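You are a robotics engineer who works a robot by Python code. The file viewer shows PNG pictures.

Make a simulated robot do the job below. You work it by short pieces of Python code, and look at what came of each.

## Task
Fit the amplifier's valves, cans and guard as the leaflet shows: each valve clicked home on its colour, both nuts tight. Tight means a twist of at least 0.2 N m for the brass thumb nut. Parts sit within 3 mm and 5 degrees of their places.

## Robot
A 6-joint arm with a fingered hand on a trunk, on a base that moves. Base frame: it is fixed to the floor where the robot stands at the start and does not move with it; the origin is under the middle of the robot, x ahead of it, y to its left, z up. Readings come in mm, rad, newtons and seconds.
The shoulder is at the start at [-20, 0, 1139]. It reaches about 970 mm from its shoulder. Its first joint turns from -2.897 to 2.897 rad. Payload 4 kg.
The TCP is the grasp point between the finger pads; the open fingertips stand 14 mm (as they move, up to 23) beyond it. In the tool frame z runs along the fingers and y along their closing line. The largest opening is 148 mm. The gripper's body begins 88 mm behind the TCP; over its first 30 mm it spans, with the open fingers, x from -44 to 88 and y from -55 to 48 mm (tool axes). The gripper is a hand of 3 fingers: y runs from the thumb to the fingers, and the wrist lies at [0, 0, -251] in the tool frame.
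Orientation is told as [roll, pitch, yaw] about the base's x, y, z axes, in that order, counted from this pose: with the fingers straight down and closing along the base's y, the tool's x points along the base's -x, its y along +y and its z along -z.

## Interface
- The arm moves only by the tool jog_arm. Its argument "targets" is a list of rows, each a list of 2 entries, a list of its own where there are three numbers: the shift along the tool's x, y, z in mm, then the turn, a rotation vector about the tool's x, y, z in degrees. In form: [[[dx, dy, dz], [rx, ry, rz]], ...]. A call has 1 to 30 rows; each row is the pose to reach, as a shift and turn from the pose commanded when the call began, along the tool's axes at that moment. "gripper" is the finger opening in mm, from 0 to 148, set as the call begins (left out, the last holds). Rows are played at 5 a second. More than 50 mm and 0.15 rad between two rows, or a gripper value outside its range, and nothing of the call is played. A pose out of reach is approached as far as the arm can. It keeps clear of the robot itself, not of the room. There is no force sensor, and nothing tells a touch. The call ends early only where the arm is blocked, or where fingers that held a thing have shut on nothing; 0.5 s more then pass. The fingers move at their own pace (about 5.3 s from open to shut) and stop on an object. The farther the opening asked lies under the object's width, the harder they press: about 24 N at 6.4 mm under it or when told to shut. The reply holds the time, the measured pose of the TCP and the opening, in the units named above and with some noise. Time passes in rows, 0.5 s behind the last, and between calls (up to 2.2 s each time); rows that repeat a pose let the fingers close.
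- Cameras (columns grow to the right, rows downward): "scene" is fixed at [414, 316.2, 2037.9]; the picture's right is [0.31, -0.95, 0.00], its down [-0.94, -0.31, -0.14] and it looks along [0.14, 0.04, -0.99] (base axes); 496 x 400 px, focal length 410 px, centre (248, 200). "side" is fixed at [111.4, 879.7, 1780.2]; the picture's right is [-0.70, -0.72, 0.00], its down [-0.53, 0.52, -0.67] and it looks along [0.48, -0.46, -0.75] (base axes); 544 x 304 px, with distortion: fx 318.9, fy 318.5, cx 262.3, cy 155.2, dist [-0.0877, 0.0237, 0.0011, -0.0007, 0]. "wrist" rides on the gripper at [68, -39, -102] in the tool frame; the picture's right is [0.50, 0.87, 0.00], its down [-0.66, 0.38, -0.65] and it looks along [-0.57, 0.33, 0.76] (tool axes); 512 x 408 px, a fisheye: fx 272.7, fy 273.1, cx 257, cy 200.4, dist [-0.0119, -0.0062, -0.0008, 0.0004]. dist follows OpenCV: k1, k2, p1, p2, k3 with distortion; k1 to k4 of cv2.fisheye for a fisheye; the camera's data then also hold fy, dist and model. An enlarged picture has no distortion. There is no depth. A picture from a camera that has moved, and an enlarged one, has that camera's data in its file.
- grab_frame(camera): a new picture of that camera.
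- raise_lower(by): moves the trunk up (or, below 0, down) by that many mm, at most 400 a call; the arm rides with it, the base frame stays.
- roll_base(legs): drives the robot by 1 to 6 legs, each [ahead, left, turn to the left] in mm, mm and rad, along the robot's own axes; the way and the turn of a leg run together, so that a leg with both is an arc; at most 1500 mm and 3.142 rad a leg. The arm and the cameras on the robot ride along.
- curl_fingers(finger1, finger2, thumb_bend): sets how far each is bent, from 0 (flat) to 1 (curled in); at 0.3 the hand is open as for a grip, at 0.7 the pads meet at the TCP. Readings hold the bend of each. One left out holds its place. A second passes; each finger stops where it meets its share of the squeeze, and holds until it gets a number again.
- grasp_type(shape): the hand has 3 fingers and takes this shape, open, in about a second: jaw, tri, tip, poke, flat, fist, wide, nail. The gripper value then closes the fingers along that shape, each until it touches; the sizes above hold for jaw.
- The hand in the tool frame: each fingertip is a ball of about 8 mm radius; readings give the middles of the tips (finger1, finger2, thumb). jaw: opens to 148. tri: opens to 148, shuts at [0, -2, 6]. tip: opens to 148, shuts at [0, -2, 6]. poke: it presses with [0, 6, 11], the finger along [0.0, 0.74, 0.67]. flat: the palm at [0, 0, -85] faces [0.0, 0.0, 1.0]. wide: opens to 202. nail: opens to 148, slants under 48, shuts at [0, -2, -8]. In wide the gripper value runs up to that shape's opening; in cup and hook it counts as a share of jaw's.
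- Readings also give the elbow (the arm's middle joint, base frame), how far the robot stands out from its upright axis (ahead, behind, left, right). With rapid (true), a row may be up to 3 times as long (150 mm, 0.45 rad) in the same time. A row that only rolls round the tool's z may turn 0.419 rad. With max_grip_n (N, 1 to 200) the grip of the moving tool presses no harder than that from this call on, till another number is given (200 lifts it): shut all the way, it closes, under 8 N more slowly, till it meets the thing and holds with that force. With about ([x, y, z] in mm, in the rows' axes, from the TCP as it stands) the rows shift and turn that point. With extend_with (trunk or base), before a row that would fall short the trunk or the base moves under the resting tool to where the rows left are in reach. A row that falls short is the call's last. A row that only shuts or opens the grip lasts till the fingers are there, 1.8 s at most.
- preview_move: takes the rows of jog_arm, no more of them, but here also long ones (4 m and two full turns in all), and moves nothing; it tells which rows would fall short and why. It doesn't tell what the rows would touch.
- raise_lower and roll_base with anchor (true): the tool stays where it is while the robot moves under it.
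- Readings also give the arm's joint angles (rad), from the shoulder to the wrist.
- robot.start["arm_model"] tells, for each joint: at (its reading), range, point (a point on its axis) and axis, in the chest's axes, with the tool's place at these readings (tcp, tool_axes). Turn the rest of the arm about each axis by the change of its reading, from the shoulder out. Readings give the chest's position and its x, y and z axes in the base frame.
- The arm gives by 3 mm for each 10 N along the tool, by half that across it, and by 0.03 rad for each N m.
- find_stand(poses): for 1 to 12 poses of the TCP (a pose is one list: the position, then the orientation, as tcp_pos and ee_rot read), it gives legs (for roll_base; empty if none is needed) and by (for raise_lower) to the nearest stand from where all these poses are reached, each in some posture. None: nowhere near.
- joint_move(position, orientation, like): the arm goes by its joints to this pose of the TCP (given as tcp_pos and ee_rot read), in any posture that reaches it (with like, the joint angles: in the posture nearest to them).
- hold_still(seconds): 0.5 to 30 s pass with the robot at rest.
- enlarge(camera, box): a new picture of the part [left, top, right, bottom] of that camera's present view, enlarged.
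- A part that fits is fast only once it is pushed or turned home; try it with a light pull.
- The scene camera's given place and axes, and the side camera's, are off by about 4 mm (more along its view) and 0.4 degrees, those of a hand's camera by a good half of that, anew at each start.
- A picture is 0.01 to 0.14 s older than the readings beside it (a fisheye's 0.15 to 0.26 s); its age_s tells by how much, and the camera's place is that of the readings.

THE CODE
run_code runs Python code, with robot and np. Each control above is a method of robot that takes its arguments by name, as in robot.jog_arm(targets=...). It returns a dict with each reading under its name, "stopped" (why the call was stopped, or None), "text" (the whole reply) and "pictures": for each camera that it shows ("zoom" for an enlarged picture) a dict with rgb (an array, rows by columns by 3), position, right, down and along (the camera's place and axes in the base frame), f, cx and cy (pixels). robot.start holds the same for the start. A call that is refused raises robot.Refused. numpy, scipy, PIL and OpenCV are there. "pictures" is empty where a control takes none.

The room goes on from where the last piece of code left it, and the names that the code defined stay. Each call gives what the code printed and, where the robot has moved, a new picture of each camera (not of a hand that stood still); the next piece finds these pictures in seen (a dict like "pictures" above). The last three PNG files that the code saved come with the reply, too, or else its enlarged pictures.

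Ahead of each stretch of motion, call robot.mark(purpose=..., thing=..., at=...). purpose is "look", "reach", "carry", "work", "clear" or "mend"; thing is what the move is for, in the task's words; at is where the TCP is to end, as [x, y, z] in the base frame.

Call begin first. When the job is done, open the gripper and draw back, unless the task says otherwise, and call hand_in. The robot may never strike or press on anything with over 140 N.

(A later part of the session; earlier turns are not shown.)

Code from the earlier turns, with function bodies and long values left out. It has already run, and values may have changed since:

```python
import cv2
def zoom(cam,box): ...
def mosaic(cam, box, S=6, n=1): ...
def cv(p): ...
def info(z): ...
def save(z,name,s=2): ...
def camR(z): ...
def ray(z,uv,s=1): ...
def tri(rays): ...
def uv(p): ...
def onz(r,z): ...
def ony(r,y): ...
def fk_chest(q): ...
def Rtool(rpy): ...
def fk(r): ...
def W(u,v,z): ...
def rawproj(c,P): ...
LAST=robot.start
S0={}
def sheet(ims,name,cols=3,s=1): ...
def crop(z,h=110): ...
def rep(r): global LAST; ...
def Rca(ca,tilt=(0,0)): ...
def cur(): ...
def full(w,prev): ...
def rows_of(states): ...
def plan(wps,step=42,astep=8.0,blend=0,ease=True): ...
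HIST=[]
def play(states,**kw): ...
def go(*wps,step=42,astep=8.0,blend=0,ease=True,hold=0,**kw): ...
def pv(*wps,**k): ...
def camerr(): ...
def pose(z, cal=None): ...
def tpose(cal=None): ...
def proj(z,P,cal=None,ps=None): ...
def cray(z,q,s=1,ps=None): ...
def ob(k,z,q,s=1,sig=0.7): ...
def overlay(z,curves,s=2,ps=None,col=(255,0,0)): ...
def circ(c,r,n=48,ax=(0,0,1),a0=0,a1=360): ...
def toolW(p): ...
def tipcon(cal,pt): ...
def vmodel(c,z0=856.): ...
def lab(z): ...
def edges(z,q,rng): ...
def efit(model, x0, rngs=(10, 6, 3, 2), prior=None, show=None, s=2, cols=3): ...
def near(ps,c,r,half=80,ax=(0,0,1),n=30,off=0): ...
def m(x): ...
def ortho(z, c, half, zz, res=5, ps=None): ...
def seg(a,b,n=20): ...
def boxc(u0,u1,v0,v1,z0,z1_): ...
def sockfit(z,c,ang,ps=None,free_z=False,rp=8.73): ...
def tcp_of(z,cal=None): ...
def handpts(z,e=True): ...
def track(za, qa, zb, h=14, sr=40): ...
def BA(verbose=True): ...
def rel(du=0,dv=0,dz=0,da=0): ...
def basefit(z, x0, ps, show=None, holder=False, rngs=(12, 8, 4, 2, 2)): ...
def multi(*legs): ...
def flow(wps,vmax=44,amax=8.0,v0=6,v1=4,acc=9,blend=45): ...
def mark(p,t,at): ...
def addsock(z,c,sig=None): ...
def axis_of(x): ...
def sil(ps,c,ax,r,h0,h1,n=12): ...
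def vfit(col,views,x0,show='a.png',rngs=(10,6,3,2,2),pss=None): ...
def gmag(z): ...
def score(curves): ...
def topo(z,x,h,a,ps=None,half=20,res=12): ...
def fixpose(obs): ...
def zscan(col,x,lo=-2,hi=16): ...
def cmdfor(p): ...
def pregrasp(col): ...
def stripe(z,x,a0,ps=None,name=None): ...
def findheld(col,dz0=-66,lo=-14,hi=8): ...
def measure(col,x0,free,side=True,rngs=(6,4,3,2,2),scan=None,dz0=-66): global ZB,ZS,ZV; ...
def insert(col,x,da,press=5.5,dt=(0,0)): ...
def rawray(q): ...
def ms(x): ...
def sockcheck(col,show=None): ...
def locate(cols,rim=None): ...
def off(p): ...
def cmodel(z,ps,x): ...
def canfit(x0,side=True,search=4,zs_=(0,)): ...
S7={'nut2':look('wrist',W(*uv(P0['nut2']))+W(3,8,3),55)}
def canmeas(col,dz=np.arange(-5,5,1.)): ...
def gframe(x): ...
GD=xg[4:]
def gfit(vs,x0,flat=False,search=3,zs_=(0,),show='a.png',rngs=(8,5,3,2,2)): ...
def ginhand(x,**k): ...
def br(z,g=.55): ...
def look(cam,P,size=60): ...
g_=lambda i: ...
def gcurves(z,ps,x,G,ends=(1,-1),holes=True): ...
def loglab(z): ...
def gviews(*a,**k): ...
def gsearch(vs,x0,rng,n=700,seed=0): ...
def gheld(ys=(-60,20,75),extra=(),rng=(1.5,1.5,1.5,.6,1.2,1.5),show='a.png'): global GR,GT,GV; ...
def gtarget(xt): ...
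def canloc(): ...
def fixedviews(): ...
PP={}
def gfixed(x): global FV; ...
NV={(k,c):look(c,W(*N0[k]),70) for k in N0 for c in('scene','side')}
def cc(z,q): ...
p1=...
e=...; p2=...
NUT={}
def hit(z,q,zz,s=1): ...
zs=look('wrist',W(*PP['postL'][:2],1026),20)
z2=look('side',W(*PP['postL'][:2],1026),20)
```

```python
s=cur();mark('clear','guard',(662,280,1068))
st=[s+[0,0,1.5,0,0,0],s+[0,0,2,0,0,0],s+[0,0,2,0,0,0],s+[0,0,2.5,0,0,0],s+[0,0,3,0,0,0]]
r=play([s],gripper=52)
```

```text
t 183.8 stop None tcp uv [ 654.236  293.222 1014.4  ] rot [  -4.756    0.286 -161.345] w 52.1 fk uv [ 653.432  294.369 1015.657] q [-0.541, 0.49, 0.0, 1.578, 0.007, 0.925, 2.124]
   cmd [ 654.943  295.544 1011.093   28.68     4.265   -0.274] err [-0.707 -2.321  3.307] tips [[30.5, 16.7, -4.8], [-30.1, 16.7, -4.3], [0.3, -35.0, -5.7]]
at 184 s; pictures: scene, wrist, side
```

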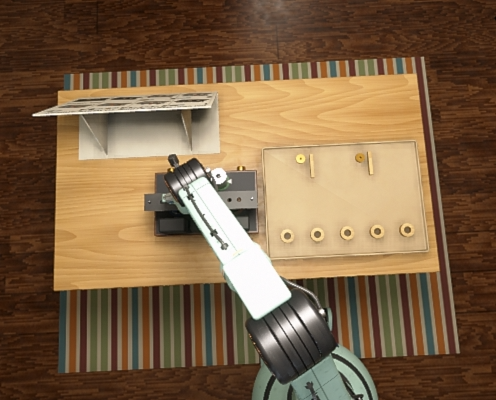

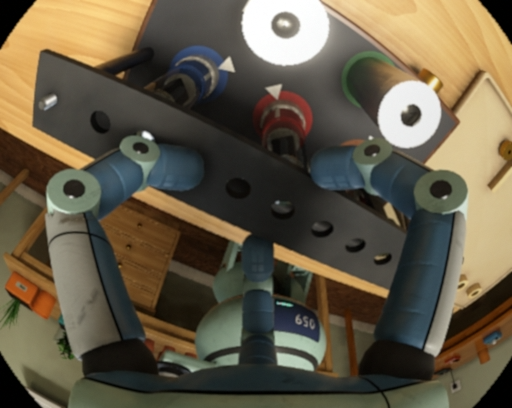

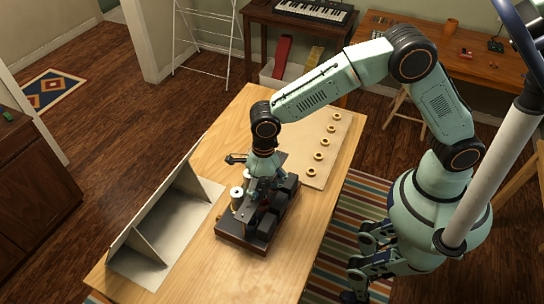

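```python
s=cur()
st=flow([(s[0],s[1],1036,s[3],3,0),(660,285,1068,45,0,0)],blend=12,v0=5,v1=8)
play(st)
n=NUT['nut1'];mark('reach','brass thumb nut',(n[0],n[1],875))
rep(robot.grasp_type(shape='jaw'))
st=flow([(745,100,1062,175),(n[0]-1,n[1],975,250),(n[0]-1,n[1]-1.5,900,270)],amax=8.3,v0=10,v1=4)
print(len(st));print(np.array(st)[::3])
play(st,gripper=38,max_grip_n=24)
```

```text
t 185.5 stop None tcp uv [ 657.734  285.49  1068.3  ] rot [  -0.115    0.    -145.245] w 52.7 fk uv [ 658.265  285.959 1069.175] q [-0.557, 0.456, 0.0, 1.468, -0.068, 1.119, 1.894]
   cmd [ 660.  285. 1068.   45.    0.    0.] err [-2.266  0.49   0.3  ] tips [[30.5, 16.7, -4.8], [-30.1, 16.7, -4.3], [0.5, -33.7, -6.0]]
t 186.4 stop None tcp uv [ 657.802  285.679 1067.9  ] rot [   0.      -0.115 -145.13 ] w 139.4 fk uv [ 658.508  285.994 1069.221] q [-0.557, 0.457, 0.0, 1.466, -0.068, 1.121, 1.894]
32
[[ 661.213  282.36  1067.914   46.855    0.       0.   ]
 [ 671.401  260.187 1067.195   62.436    0.       0.   ]
 [ 687.41   225.343 1066.065   86.921    0.       0.   ]
 [ 703.419  190.5   1064.935  111.406    0.       0.   ]
 [ 719.428  155.656 1063.805  135.89     0.       0.   ]
 [ 735.438  120.812 1062.675  160.375    0.       0.   ]
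 [ 751.001   87.761 1050.563  184.86     0.       0.   ]
 [ 765.904   57.366 1022.16   209.345    0.       0.   ]
 [ 780.806   26.972  993.758  233.829    0.       0.   ]
 [ 790.649    6.331  946.604  257.572    0.       0.   ]
 [ 790.649    5.455  902.782  269.258    0.       0.   ]]
t 193.1 stop None tcp uv [789.158   6.138 909.9  ] rot [ 0.     0.    77.177] w 38.0 fk uv [790.239   5.846 911.842] q [-0.005, 0.771, 0.0, 1.347, 0.0, 0.904, -2.566]
   cmd [790.649   5.594 909.738 267.403   0.      0.   ] err [-1.491  0.544  0.162] tips [[23.1, 12.3, 6.4], [-23.0, 12.7, 5.8], [0.1, -26.8, 5.6]]
t 193.9 stop None tcp uv [791.048   5.78  901.3  ] rot [ 0.     0.057 79.813] w 38.0 fk uv [790.714   7.13  902.321] q [-0.007, 0.789, 0.0, 1.342, 0.0, 0.894, -2.611]
   cmd [790.649   5.399 900.    270.      0.      0.   ] err [0.399 0.381 1.3  ] tips [[23.1, 12.3, 6.4], [-23.0, 12.7, 5.8], [0.1, -26.8, 5.6]]
at 194 s; pictures: scene, wrist, side
```

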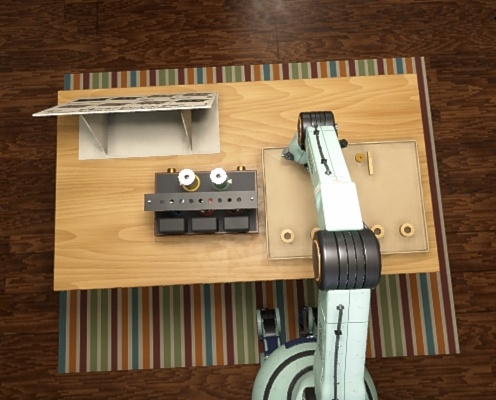

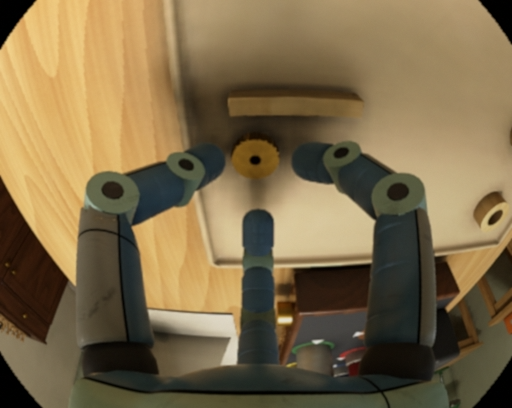

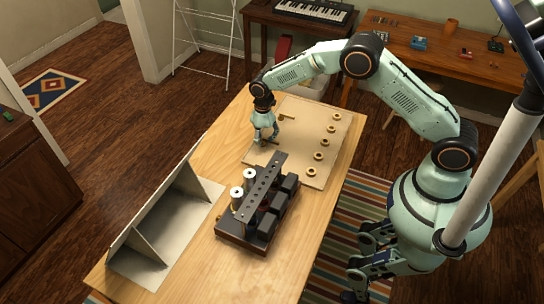

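```python
def nutfit(p0,free=False,size=55,show='a.png',search=3,extra=(),fixz=False,tilt=False,ro=None):
    z=look('wrist',W(*p0),size);ps=pose(z);ro=ro or NR[1]
    def ax(x): return np.array([np.radians(x[3]),np.radians(x[4]),1.])
    def mm(x): return [(v,circ(x[:3],r,n,ax(x)),pose(v)) for v in [z,*extra] for r,n in((x[5],40),(x[6],90))]
    x0=np.r_[p0,0,0,NR]
    b=max((score(mm(x0+[a,b,0,0,0,0,0])),a,b) for a in np.arange(-search,search+.1,.3) for b in np.arange(-search,search+.1,.3));x0[:2]+=b[1:]
    pr=lambda x:np.r_[(x[2]-x0[2])/(.005 if fixz else 10),x[3:5]/(10 if tilt else .005),(x[5:]-NR)/(10 if free else .001)]
    x=efit(mm,x0,rngs=(6,4,3,2),prior=pr,show=show)
    tp,Rt=tcp_of(z);tp=tp+Rt@[-1.04,.6,0]
    print('nut - tcp',x[:3]-tp,'tool',Rt.T@(x[:3]-tp),'tcp-cmd',tp-cur()[:3],'axis in tool deg',np.degrees(Rt.T@ax(x))[:2])
    return x,z,tp,Rt
NR=np.array([3.2,13.0])
xn,z,tp,Rt=nutfit(NUT['nut1'][:3],free=True,fixz=True)
```

```text
fit [793.28   6.47 874.64   0.     0.     3.3   12.97] sd [0.02 0.02 0.   0.   0.01 0.02 0.02] med 0.22 n 133
nut - tcp [  1.429  -0.025 -26.999] tool [-0.697 -1.297 26.997] tcp-cmd [1.207 1.097 1.641] axis in tool deg [0.02  0.093]
at 194 s; pictures: a.png
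```

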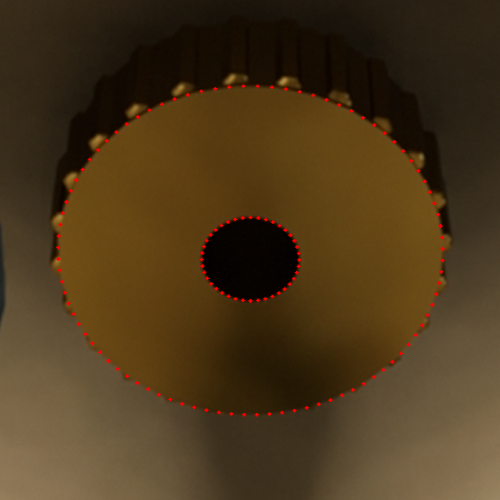

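```python
NR=np.array([3.3,13.0])
s=cur()
play([s+[1.1,0,-d,0,0,0] for d in (5,13,20,24,25.6)])
play([cur()],gripper=0,max_grip_n=20)
xn,z,tp,Rt=nutfit(xn[:3],tilt=True)
```

```text
t 195.2 stop None tcp uv [792.655   5.523 874.7  ] rot [ 0.     0.057 79.813] w 38.0 fk uv [792.437   7.214 875.51 ] q [-0.007, 0.836, 0.0, 1.335, 0.0, 0.853, -2.611]
   cmd [791.749   5.399 874.4   270.      0.      0.   ] err [0.907 0.124 0.3  ] tips [[23.1, 12.3, 6.4], [-23.0, 12.7, 5.8], [0.1, -26.8, 5.6]]
t 196.6 stop None tcp uv [792.528   5.462 874.6  ] rot [ 0.     0.057 79.813] w 19.8 fk uv [792.316   7.171 875.41 ] q [-0.007, 0.836, 0.0, 1.335, 0.0, 0.853, -2.611]
   cmd [791.749   5.399 874.4   270.      0.      0.   ] err [0.779 0.063 0.2  ] tips [[14.5, 9.3, 6.5], [-16.0, 9.0, 6.1], [0.0, -17.2, 6.5]]
fit [791.39   6.18 875.03   0.34  -0.08   3.3   13.  ] sd [0.02 0.27 0.34 0.33 0.38 0.   0.  ] med 0.22 n 107
nut - tcp [-0.413 -0.415 -0.367] tool [0.565 0.15  0.368] tcp-cmd [0.049 1.2   0.995] axis in tool deg [-0.025 -0.213]
at 197 s; pictures: scene, wrist, side, a.png
```

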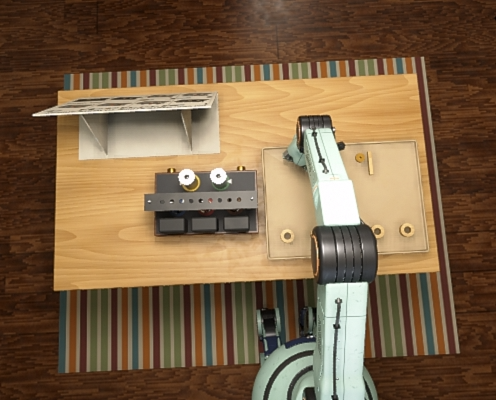

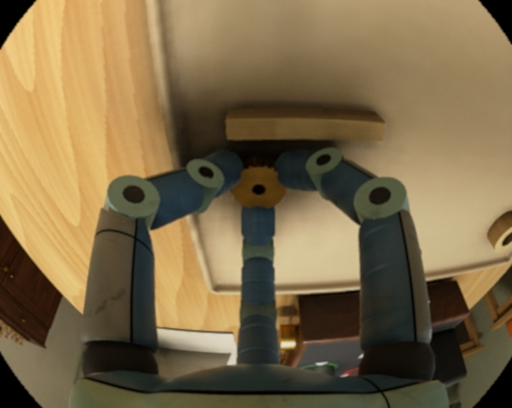

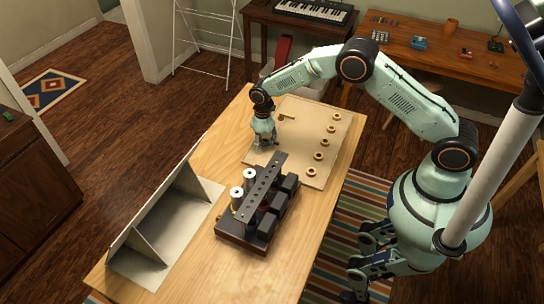

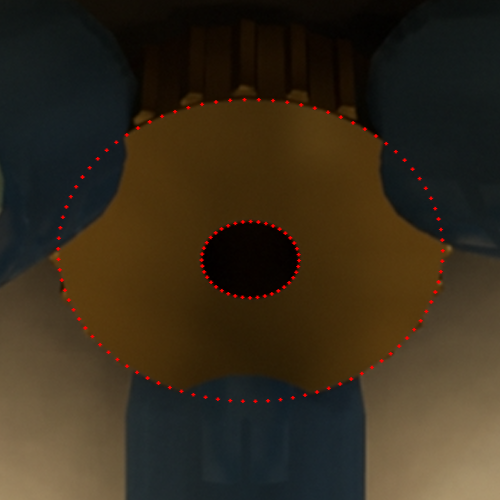

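```python
s=cur();p=PP['postR'];mark('carry','brass thumb nut',(p[0],p[1],1042))
st=flow([(s[0],s[1],930,270),(755,50,1060,285),(p[0]-.5,p[1]-.5,1082,305),(p[0]-.5,p[1]-.5,1074,305)],v1=2,blend=40)
print(len(st));print(np.array(st))
play(st)
```

```text
14
[[ 791.749    5.399  879.761  270.       0.       0.   ]
 [ 791.749    5.399  893.165  270.       0.       0.   ]
 [ 791.649    5.52   914.577  270.041    0.       0.   ]
 [ 787.219   10.897  942.585  271.849    0.       0.   ]
 [ 778.413   21.584  977.175  275.443    0.       0.   ]
 [ 768.257   33.91  1013.102  279.589    0.       0.   ]
 [ 755.764   48.303 1044.964  283.906    0.       0.   ]
 [ 735.415   69.643 1063.163  288.8      0.       0.   ]
 [ 708.581   96.718 1070.088  294.171    0.       0.   ]
 [ 684.924  120.527 1075.229  298.845    0.       0.   ]
 [ 666.871  138.697 1079.152  302.411    0.       0.   ]
 [ 654.942  150.702 1080.995  304.768    0.       0.   ]
 [ 653.768  151.884 1075.787  305.       0.       0.   ]
 [ 653.768  151.884 1074.     305.       0.       0.   ]]
t 199.7 stop None tcp uv [ 653.363  153.435 1073.6  ] rot [  0.      0.229 115.05 ] w 19.9 fk uv [ 653.837  152.981 1073.808] q [-0.326, 0.29, 0.0, 1.707, -0.049, 1.033, -2.88]
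   cmd [ 653.768  151.884 1074.     305.       0.       0.   ] err [-0.405  1.551 -0.4  ] tips [[14.5, 9.3, 6.5], [-13.3, 8.7, 5.4], [-0.6, -17.4, 4.8]]
at 200 s; pictures: scene, wrist, side
```

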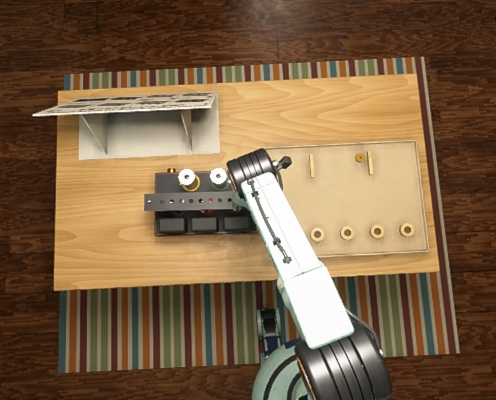

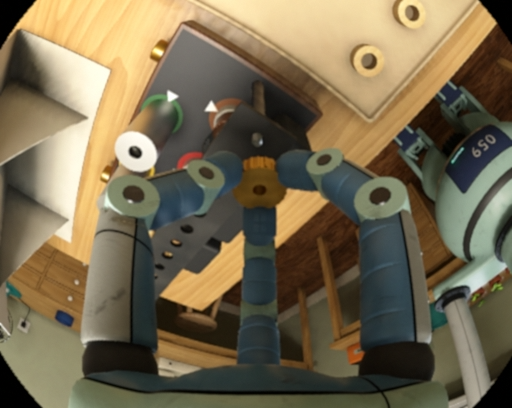

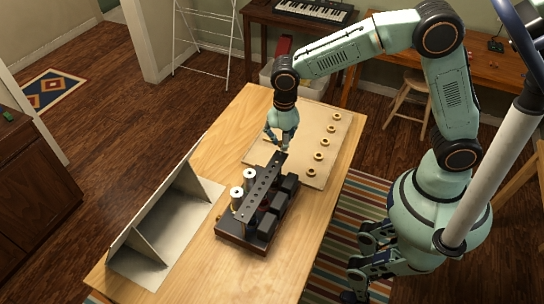

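```python
s=cur()
xn,z,tp,Rt=nutfit(s[:3]+[0,0,0],tilt=True)
zst=look('wrist',W(p[0],p[1],1026),70);zsd=look('side',W(p[0],p[1],1050),60)
sheet([overlay(zst,[circ([p[0],p[1],p[5]],2.0,16),circ([p[0],p[1],1021.2],3,16)],1),z,cv2.resize(crop({'rgb':overlay(zsd,[circ([p[0],p[1],p[5]],2.0,8),circ(xn[:3],13,16)],2)},200),None,fx=1.28,fy=1.28)],'b.png',3,1)
```

```text
fit [ 652.94  152.89 1074.23   -1.07    0.55    3.3    13.  ] sd [0.18 0.25 0.39 0.36 0.4  0.   0.  ] med 0.24 n 106
nut - tcp [-0.478 -0.756 -0.02 ] tool [0.709 0.545 0.022] tcp-cmd [-0.351  1.757  0.252] axis in tool deg [-0.37   0.837]
at 200 s; pictures: a.png, b.png
```

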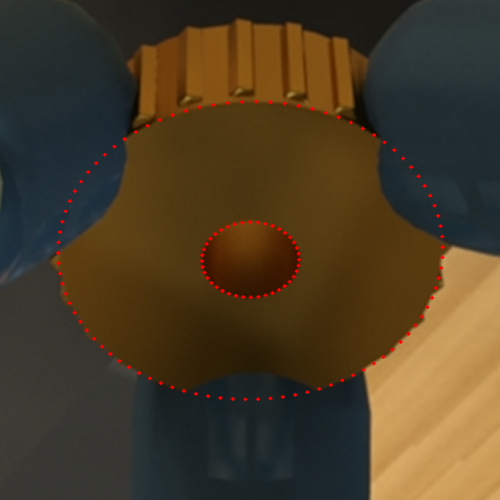

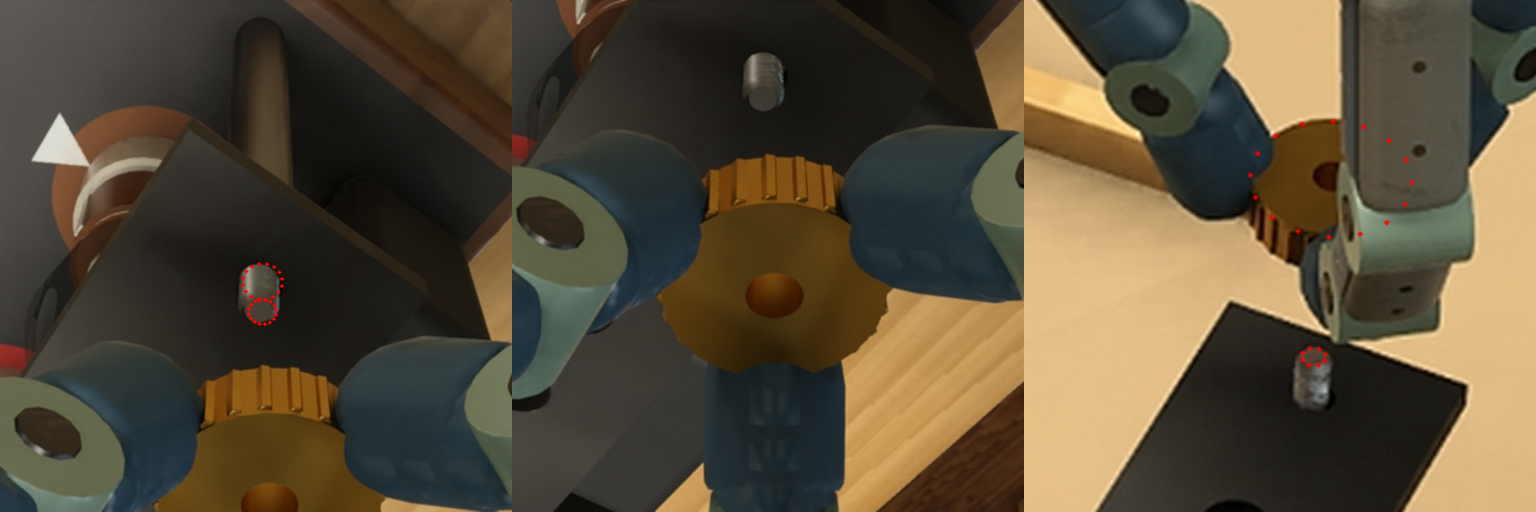

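```python
def studfit(z,p):
    ps=pose(z);ez=np.array([0,0,1.])
    def mm(x):
        c=np.array([x[0],x[1],p[5]]);return [(z,circ(c,2.0,24),ps)]+[(z,a,ps) for a in sil(ps,c,ez,2.95,-8.5,-1.5)]
    b=max((score(mm(p[:2]+[a,b])),a,b) for a in np.arange(-2,2.1,.2) for b in np.arange(-2,2.1,.2))
    return efit(mm,p[:2]+b[1:],rngs=(3,2,2),show='c.png')
def gend(z,sg,x0,show=None):
    # guard end (two long edges and the end edge), shift in u,v
    ps=pose(z);c=np.array([654.0,280.0+142*sg,1021.2])
    def mm(x):
        o=c+[x[0],x[1],0]
        return [(z,seg(o+[-20,0,0],o+[20,0,0],24),ps),(z,seg(o+[22,-2*sg,0],o+[22,-22*sg,0],14),ps),(z,seg(o+[-22,-2*sg,0],o+[-22,-22*sg,0],14),ps)]
    return efit(mm,x0,rngs=(6,4,3,2),show=show)
sw=studfit(zst,p);g0=gend(zst,-1,[0,0],'a.png');print(sw-xn[:2])
d=sw-xn[:2];s=cur()
play([s+[d[0]*f,d[1]*f,-h,0,0,0] for f,h in ((.4,4),(.8,12),(1,20),(1,25),(1,27),(1,27.4))])
s=cur();xn,z,tp,Rt=nutfit(s[:3]+[0,0,0],tilt=True,show=None)
zst=look('wrist',W(p[0],p[1]-8,1022),70);g1=gend(zst,-1,g0,'a.png');print('stud - nut',sw+g1-g0-xn[:2])
zsd=look('side',W(p[0],p[1],1040),60)
sheet([zst,cv2.resize(crop({'rgb':overlay(zsd,[circ([p[0],p[1],p[5]],2.0,8),circ([p[0],p[1],xn[2]],13,24),circ([p[0],p[1],xn[2]],3.3,10)],4)},256),None,fx=1,fy=1)],'b.png',2,1.5)
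```

```text
fit [654.89 152.47] sd [0.04 0.05] med 0.3 n 48
fit [-0.16 -0.13] sd [0.04 0.04] med 0.27 n 43
[ 1.948 -0.417]
t 201.2 stop None tcp uv [ 654.444  150.817 1047.9  ] rot [  0.      0.229 115.05 ] w 19.8 fk uv [ 656.606  152.33  1048.326] q [-0.321, 0.325, 0.0, 1.733, -0.051, 0.97, -2.882]
   cmd [ 655.715  151.467 1046.6    305.       0.       0.   ] err [-1.271 -0.65   1.3  ] tips [[16.6, 9.7, 5.6], [-13.3, 8.7, 5.4], [-0.6, -17.4, 4.8]]
fit [ 655.1   152.01 1048.98   -1.14    0.82    3.3    13.  ] sd [0.22 0.29 0.46 0.38 0.41 0.   0.  ] med 0.18 n 104
nut - tcp [-0.356 -0.835  0.206] tool [ 0.799  0.432 -0.204] tcp-cmd [-0.258  1.38   2.177] axis in tool deg [-0.708  0.962]
fit [ 0.2  -0.09] sd [0.04 0.05] med 0.17 n 33
stud - nut [0.148 0.495]
at 201 s; pictures: scene, wrist, side, c.png, a.png, b.png
```

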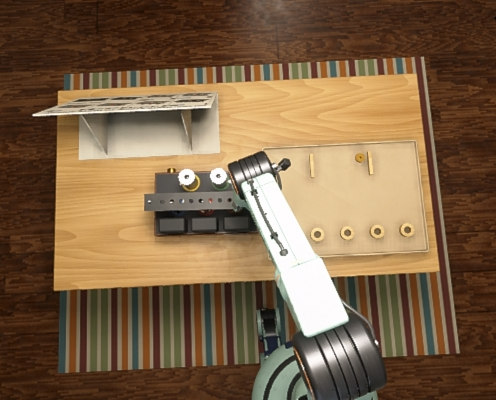

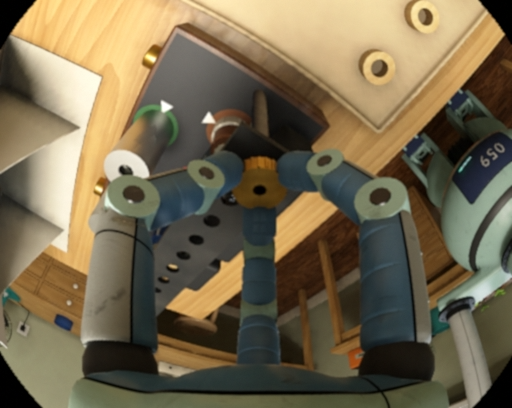

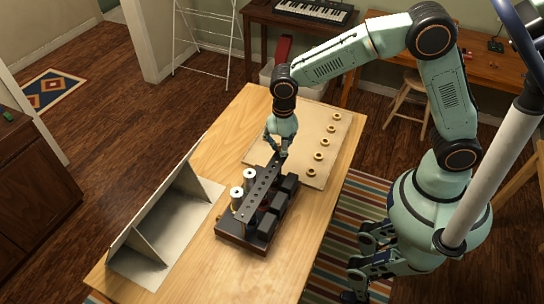

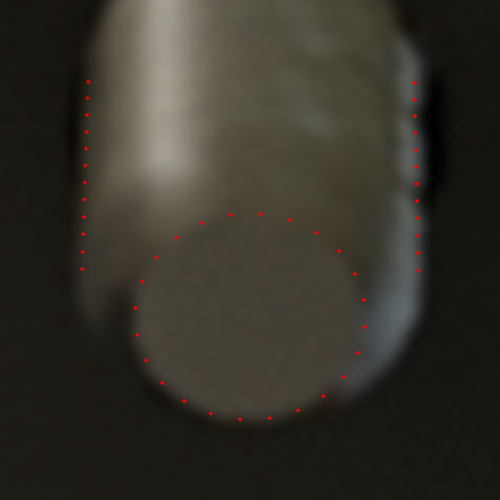

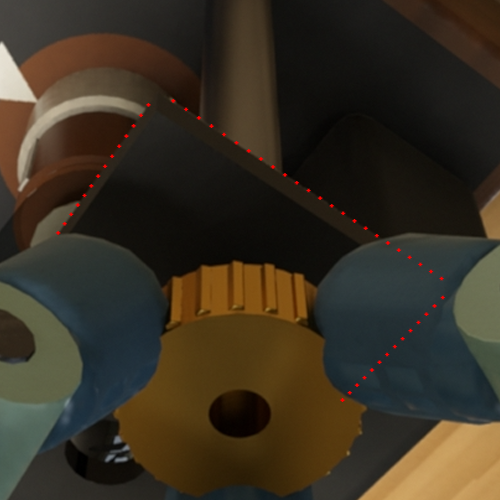

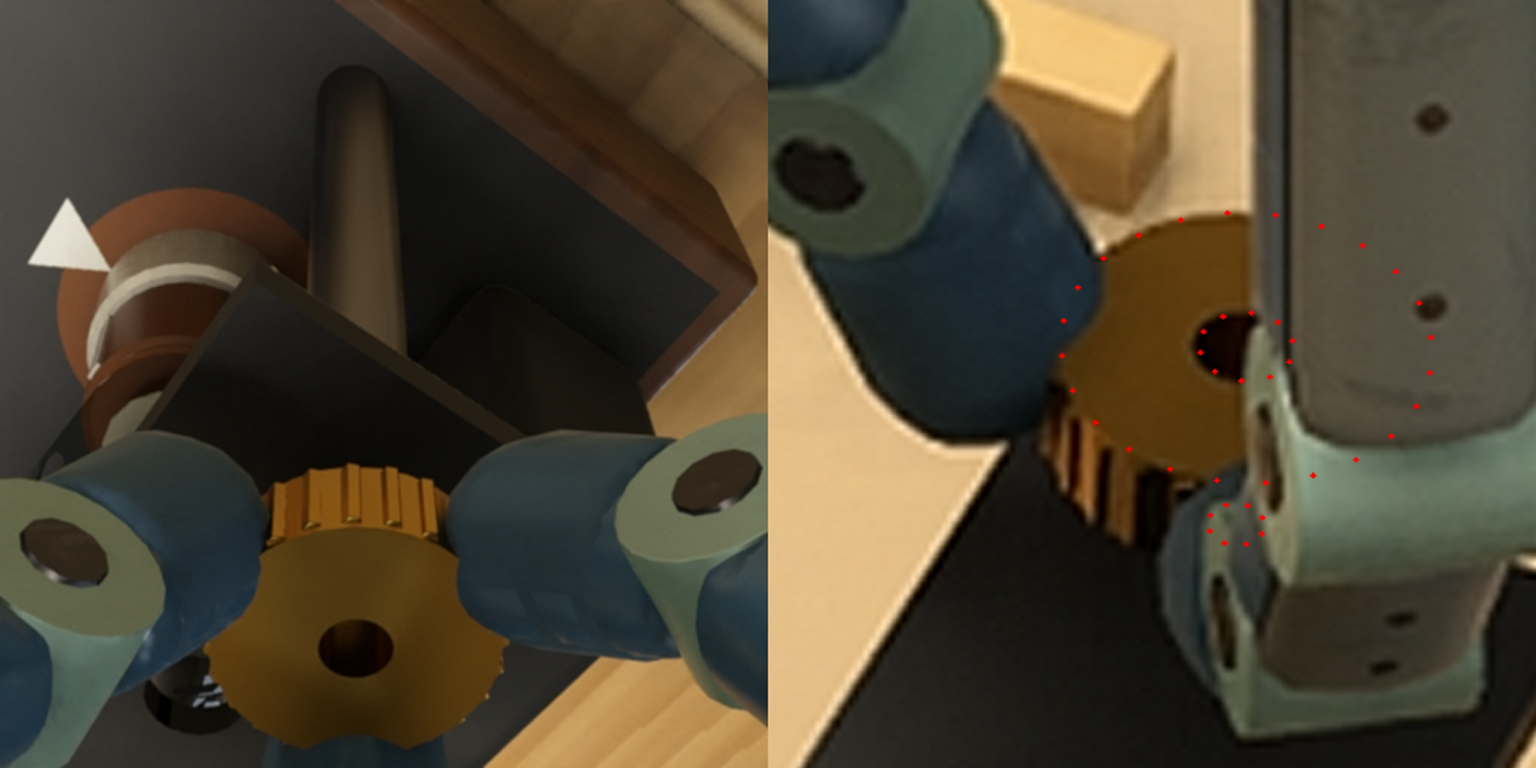

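```python
print(GD)
s=cur()
play([s+[-.25,.55,-h,0,0,0] for h in (1.5,3,4.5,6,7.3,7.5)])
def ncheck(p,showside=True):
    global xn,z,tp,Rt,zsd
    s=cur();xn,z,tp,Rt=nutfit(uv(np.array(LAST['tcp_pos'])),tilt=True,show=None)
    zsd=look('side',W(p[0],p[1],1036),60);zsc=look('scene',W(p[0],p[1],1036),60)
    ov=lambda v:crop({'rgb':overlay(v,[circ([p[0],p[1],xn[2]],13,24),circ([p[0],p[1],xn[2]],3.3,10)],4)},256)
    sheet([overlay(z,[circ(xn[:3],13,30,np.r_[np.radians(xn[3:5]),1])],1),ov(zsd),ov(zsc)],'b.png',3,1.15)
    NH.append((LAST['time'],cur(),xn,z,zsd,zsc))
NH=[]
ncheck(p)
```

```text
[283.937  44.      4.791 255.946   3.473  23.995   5.7  ]
t 202.6 stop None tcp uv [ 655.28   152.855 1039.2  ] rot [  0.115   0.229 115.05 ] w 19.8 fk uv [ 655.698  153.233 1039.619] q [-0.321, 0.337, 0.0, 1.742, -0.049, 0.951, -2.882]
   cmd [ 655.465  152.017 1039.1    305.       0.       0.   ] err [-0.186  0.838  0.1  ] tips [[16.6, 9.7, 5.6], [-14.8, 9.0, 6.5], [-0.6, -17.4, 4.8]]
fit [ 653.95  152.98 1039.56   -0.67    0.7     3.3    13.  ] sd [0.22 0.29 0.45 0.39 0.43 0.   0.  ] med 0.2 n 106
nut - tcp [-0.326 -0.915  0.402] tool [ 0.883  0.408 -0.399] tcp-cmd [-1.191  1.881  0.06 ] axis in tool deg [-0.55   0.614]
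at 203 s; pictures: scene, wrist, side, b.png
```

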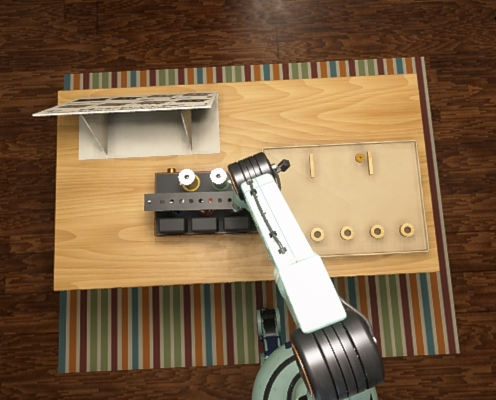

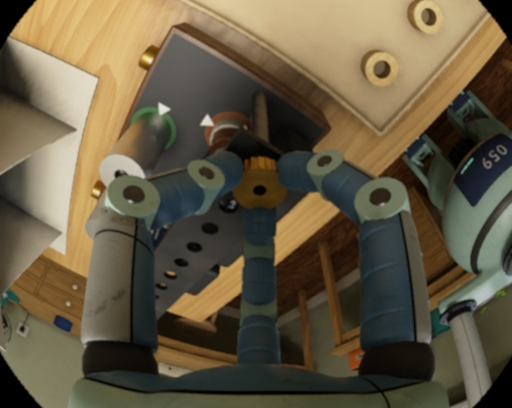

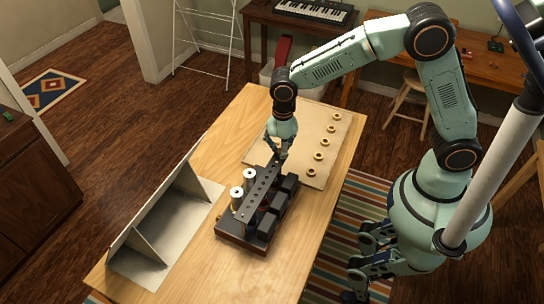

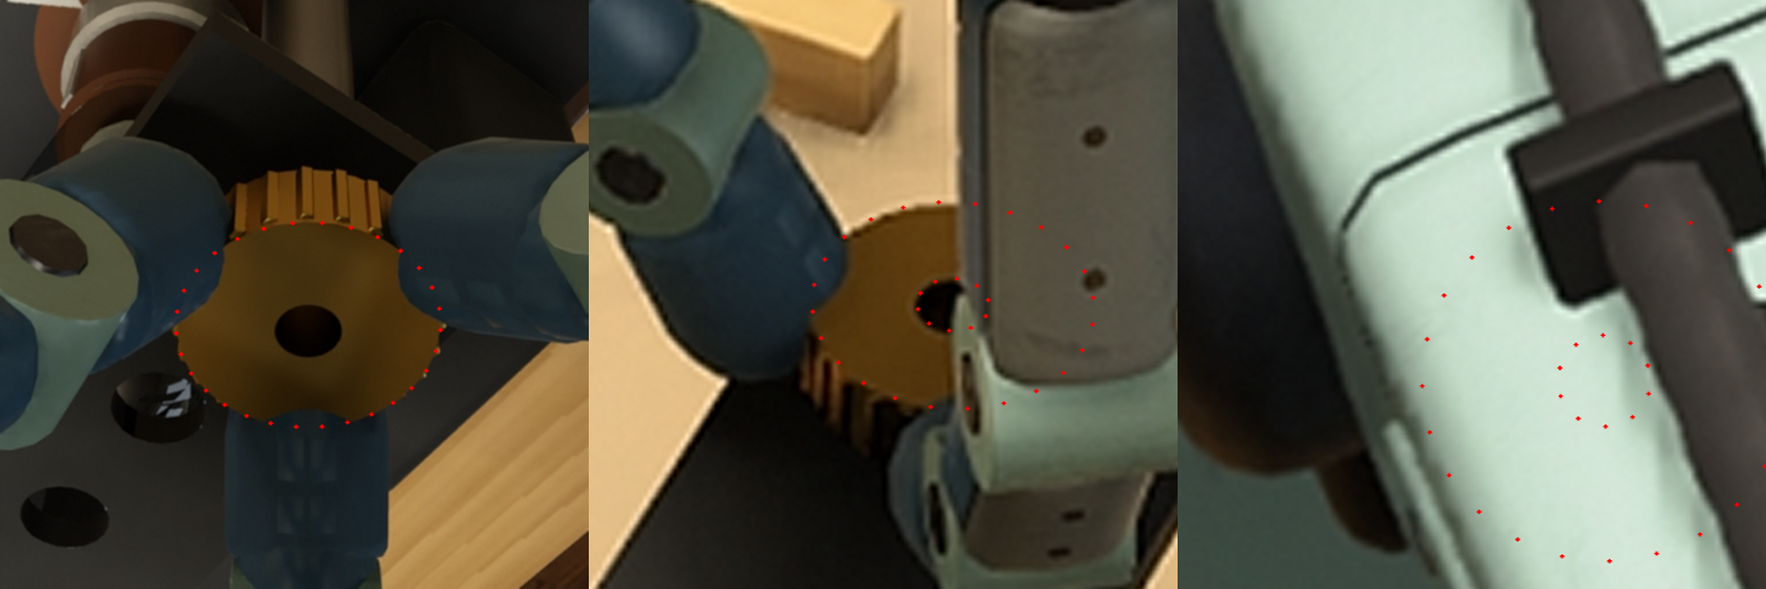

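```python
s=cur();mark('work','brass thumb nut',(s[0],s[1],1035))
play([s+[0,-.2,-h,0,0,0] for h in (1.2,2.4,3,3)])
ncheck(p)
```

```text
t 203.5 stop None tcp uv [ 654.99  152.64 1038.9 ] rot [  0.      0.229 115.05 ] w 19.8 fk uv [ 655.72   153.143 1039.757] q [-0.321, 0.335, 0.0, 1.745, -0.049, 0.948, -2.882]
   cmd [ 655.465  151.817 1036.1    305.       0.       0.   ] err [-0.475  0.823  2.8  ] tips [[15.0, 10.6, 4.7], [-14.8, 9.0, 6.5], [-0.6, -17.4, 4.8]]
fit [ 653.65  152.91 1039.32   -0.49    0.51    3.3    13.  ] sd [0.21 0.28 0.43 0.37 0.42 0.   0.  ] med 0.2 n 106
nut - tcp [-0.398 -0.801  0.484] tool [ 0.763  0.469 -0.483] tcp-cmd [-1.419  1.894  2.732] axis in tool deg [-0.395  0.335]
at 204 s; pictures: scene, wrist, side, b.png
```

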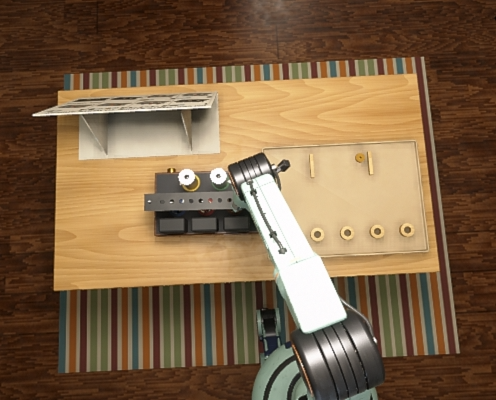

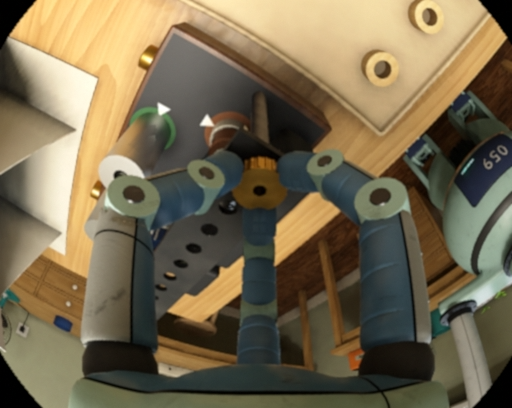

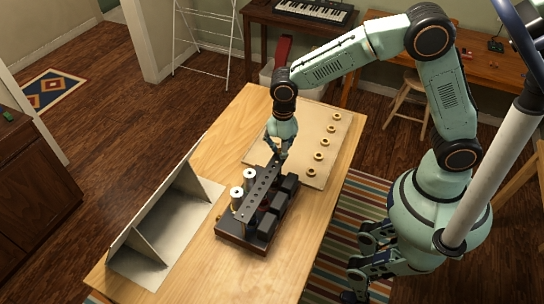

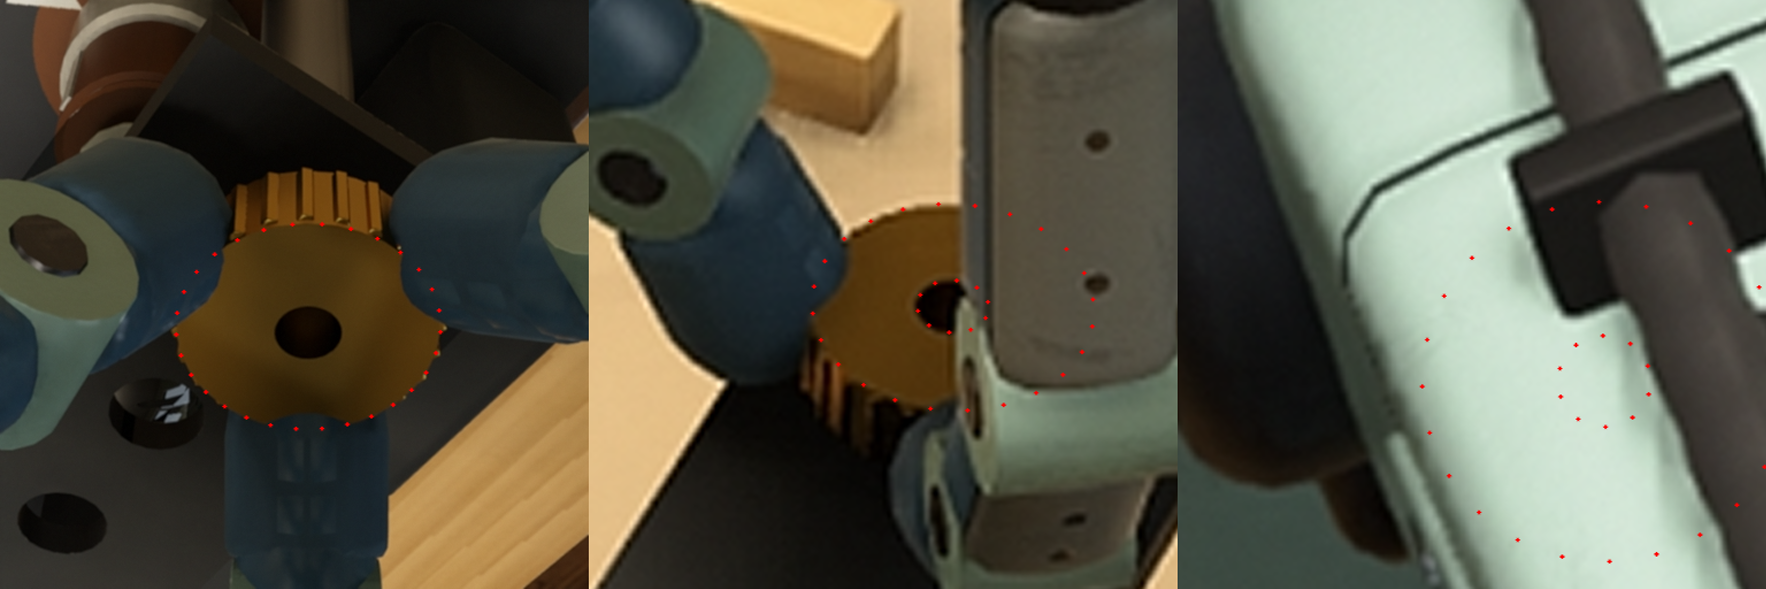

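```python
def roll(da,vmax=22,v0=6,v1=5,acc=8,**kw):
    s=cur();n=1
    while True:
        k=np.arange(n);w=np.minimum(vmax,np.minimum(v0+acc*k,v1+acc*(n-1-k)))
        if w.sum()>=abs(da): break
        n+=1
    return play([s+[0,0,0,a,0,0] for a in np.cumsum(w)/w.sum()*da],**kw)
r=roll(-330,vmax=18)
ncheck(p)
```

```text
t 208.0 stop None tcp uv [ 655.078  152.29  1037.9  ] rot [ -0.172   0.    144.615] w 20.0 fk uv [ 654.978  152.977 1037.583] q [-0.319, 0.337, 0.0, 1.749, -0.044, 0.942, 2.878]
   cmd [ 655.465  151.817 1036.1    -25.       0.       0.   ] err [-0.388  0.473  1.8  ] tips [[15.0, 10.6, 4.7], [-14.8, 9.0, 6.5], [-0.6, -17.4, 4.8]]
fit [ 654.19  153.08 1036.77   -0.42    0.04    3.3    13.  ] sd [0.24 0.11 0.33 0.37 0.34 0.   0.  ] med 0.31 n 106
nut - tcp [-0.195 -0.579  0.257] tool [ 0.363  0.49  -0.259] tcp-cmd [-1.08   1.838  0.416] axis in tool deg [-0.321  0.112]
at 208 s; pictures: scene, wrist, side, b.png
```

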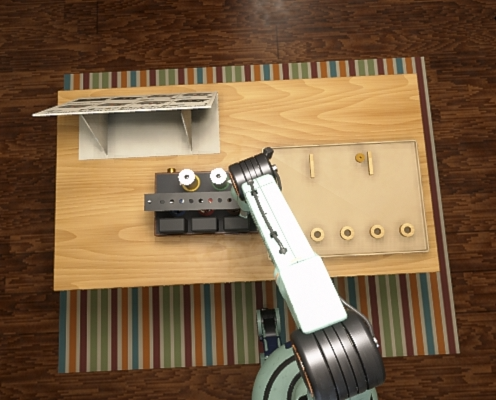

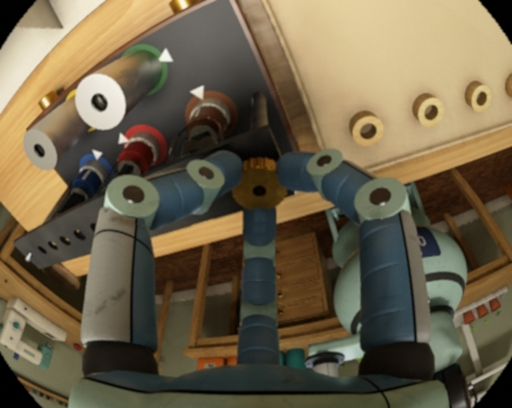

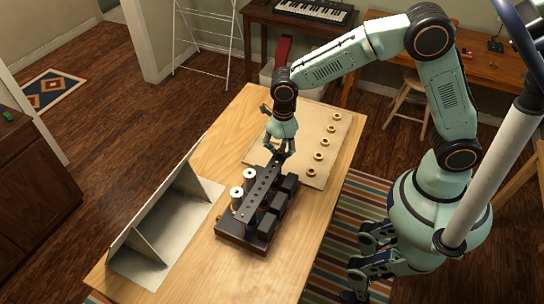

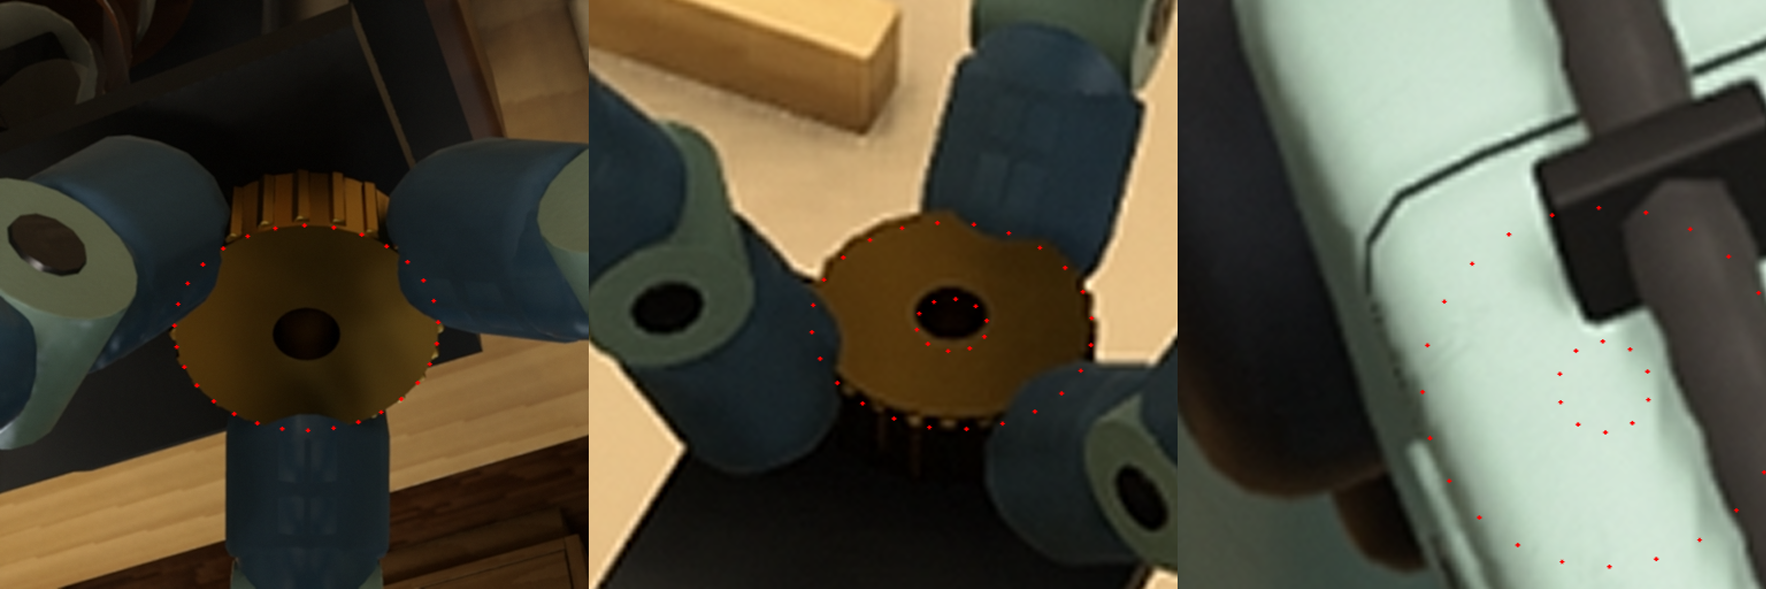

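```python
def nutz(v,p,z0=1038,show=None):
    ps=pose(v);rt=ps[1][:,0].copy();rt[2]=0
    mm=lambda x:[(v,circ(np.r_[p[:2],x[0]]+rt*x[1],r,n),ps) for r,n in((3.25,40),(13.1,60))]
    b=max((score(mm([a,0])),a) for a in np.arange(z0-5,z0+5,.2))
    return efit(mm,[b[1],0],rngs=(3,2,2),show=show)
for h in NH: nutz(h[4],p,show='a.png')
```

```text
fit [1039.18   -0.14] sd [0.07 0.06] med 0.49 n 73
fit [1039.15   -0.16] sd [0.08 0.07] med 0.57 n 75
fit [1038.34   -0.1 ] sd [0.06 0.05] med 0.48 n 90
at 208 s; pictures: a.png
```

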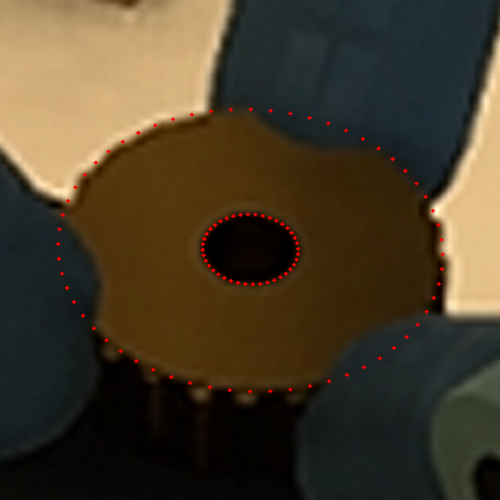

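```python
def roll(da,vmax=22,v0=7,v1=6,acc=8,pre=0,**kw):
    s=cur();n=1
    while True:
        k=np.arange(n);w=np.minimum(vmax,np.minimum(v0+acc*k,v1+acc*(n-1-k)))
        if w.sum()>=abs(da): break
        n+=1
    return play([s]*pre+[s+[0,0,0,a,0,0] for a in np.cumsum(w)/w.sum()*da],**kw)
roll(330,vmax=23,pre=1,gripper=33)
print(nutz(look('side',W(p[0],p[1],1036),60),p))
roll(-330,vmax=20,pre=1,gripper=0)
ncheck(p);nutz(zsd,p)
```

```text
t 212.7 stop None tcp uv [ 655.986  153.345 1036.9  ] rot [ -0.057   0.057 114.821] w 33.5 fk uv [ 656.266  153.652 1037.124] q [-0.321, 0.34, 0.0, 1.745, -0.047, 0.944, -2.88]
   cmd [ 655.465  151.817 1036.1    305.       0.       0.   ] err [0.521 1.528 0.8  ] tips [[21.8, 13.0, 6.7], [-21.6, 12.9, 5.4], [0.7, -23.8, 6.2]]
fit [1038.27   -0.06] sd [0.07 0.07] med 0.55 n 79
[1038.266   -0.062]
t 217.9 stop None tcp uv [ 654.91   153.306 1034.2  ] rot [ -0.057   0.057 144.786] w 20.9 fk uv [ 655.558  153.218 1035.836] q [-0.319, 0.339, 0.0, 1.751, -0.045, 0.937, 2.878]
   cmd [ 655.465  151.817 1036.1    -25.       0.       0.   ] err [-0.555  1.489 -1.9  ] tips [[14.1, 9.0, 5.5], [-14.7, 7.8, 6.7], [0.6, -17.0, 4.9]]
fit [ 654.03  153.01 1037.17   -0.46   -0.08    3.3    13.  ] sd [0.2  0.09 0.27 0.3  0.33 0.   0.  ] med 0.26 n 116
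nut - tcp [-0.367 -0.643  1.755] tool [ 0.317  0.664 -1.757] tcp-cmd [-1.072  1.839 -0.681] axis in tool deg [-0.156  0.24 ]
fit [1037.4    -0.09] sd [0.06 0.05] med 0.48 n 95
at 218 s; pictures: scene, wrist, side, b.png
```

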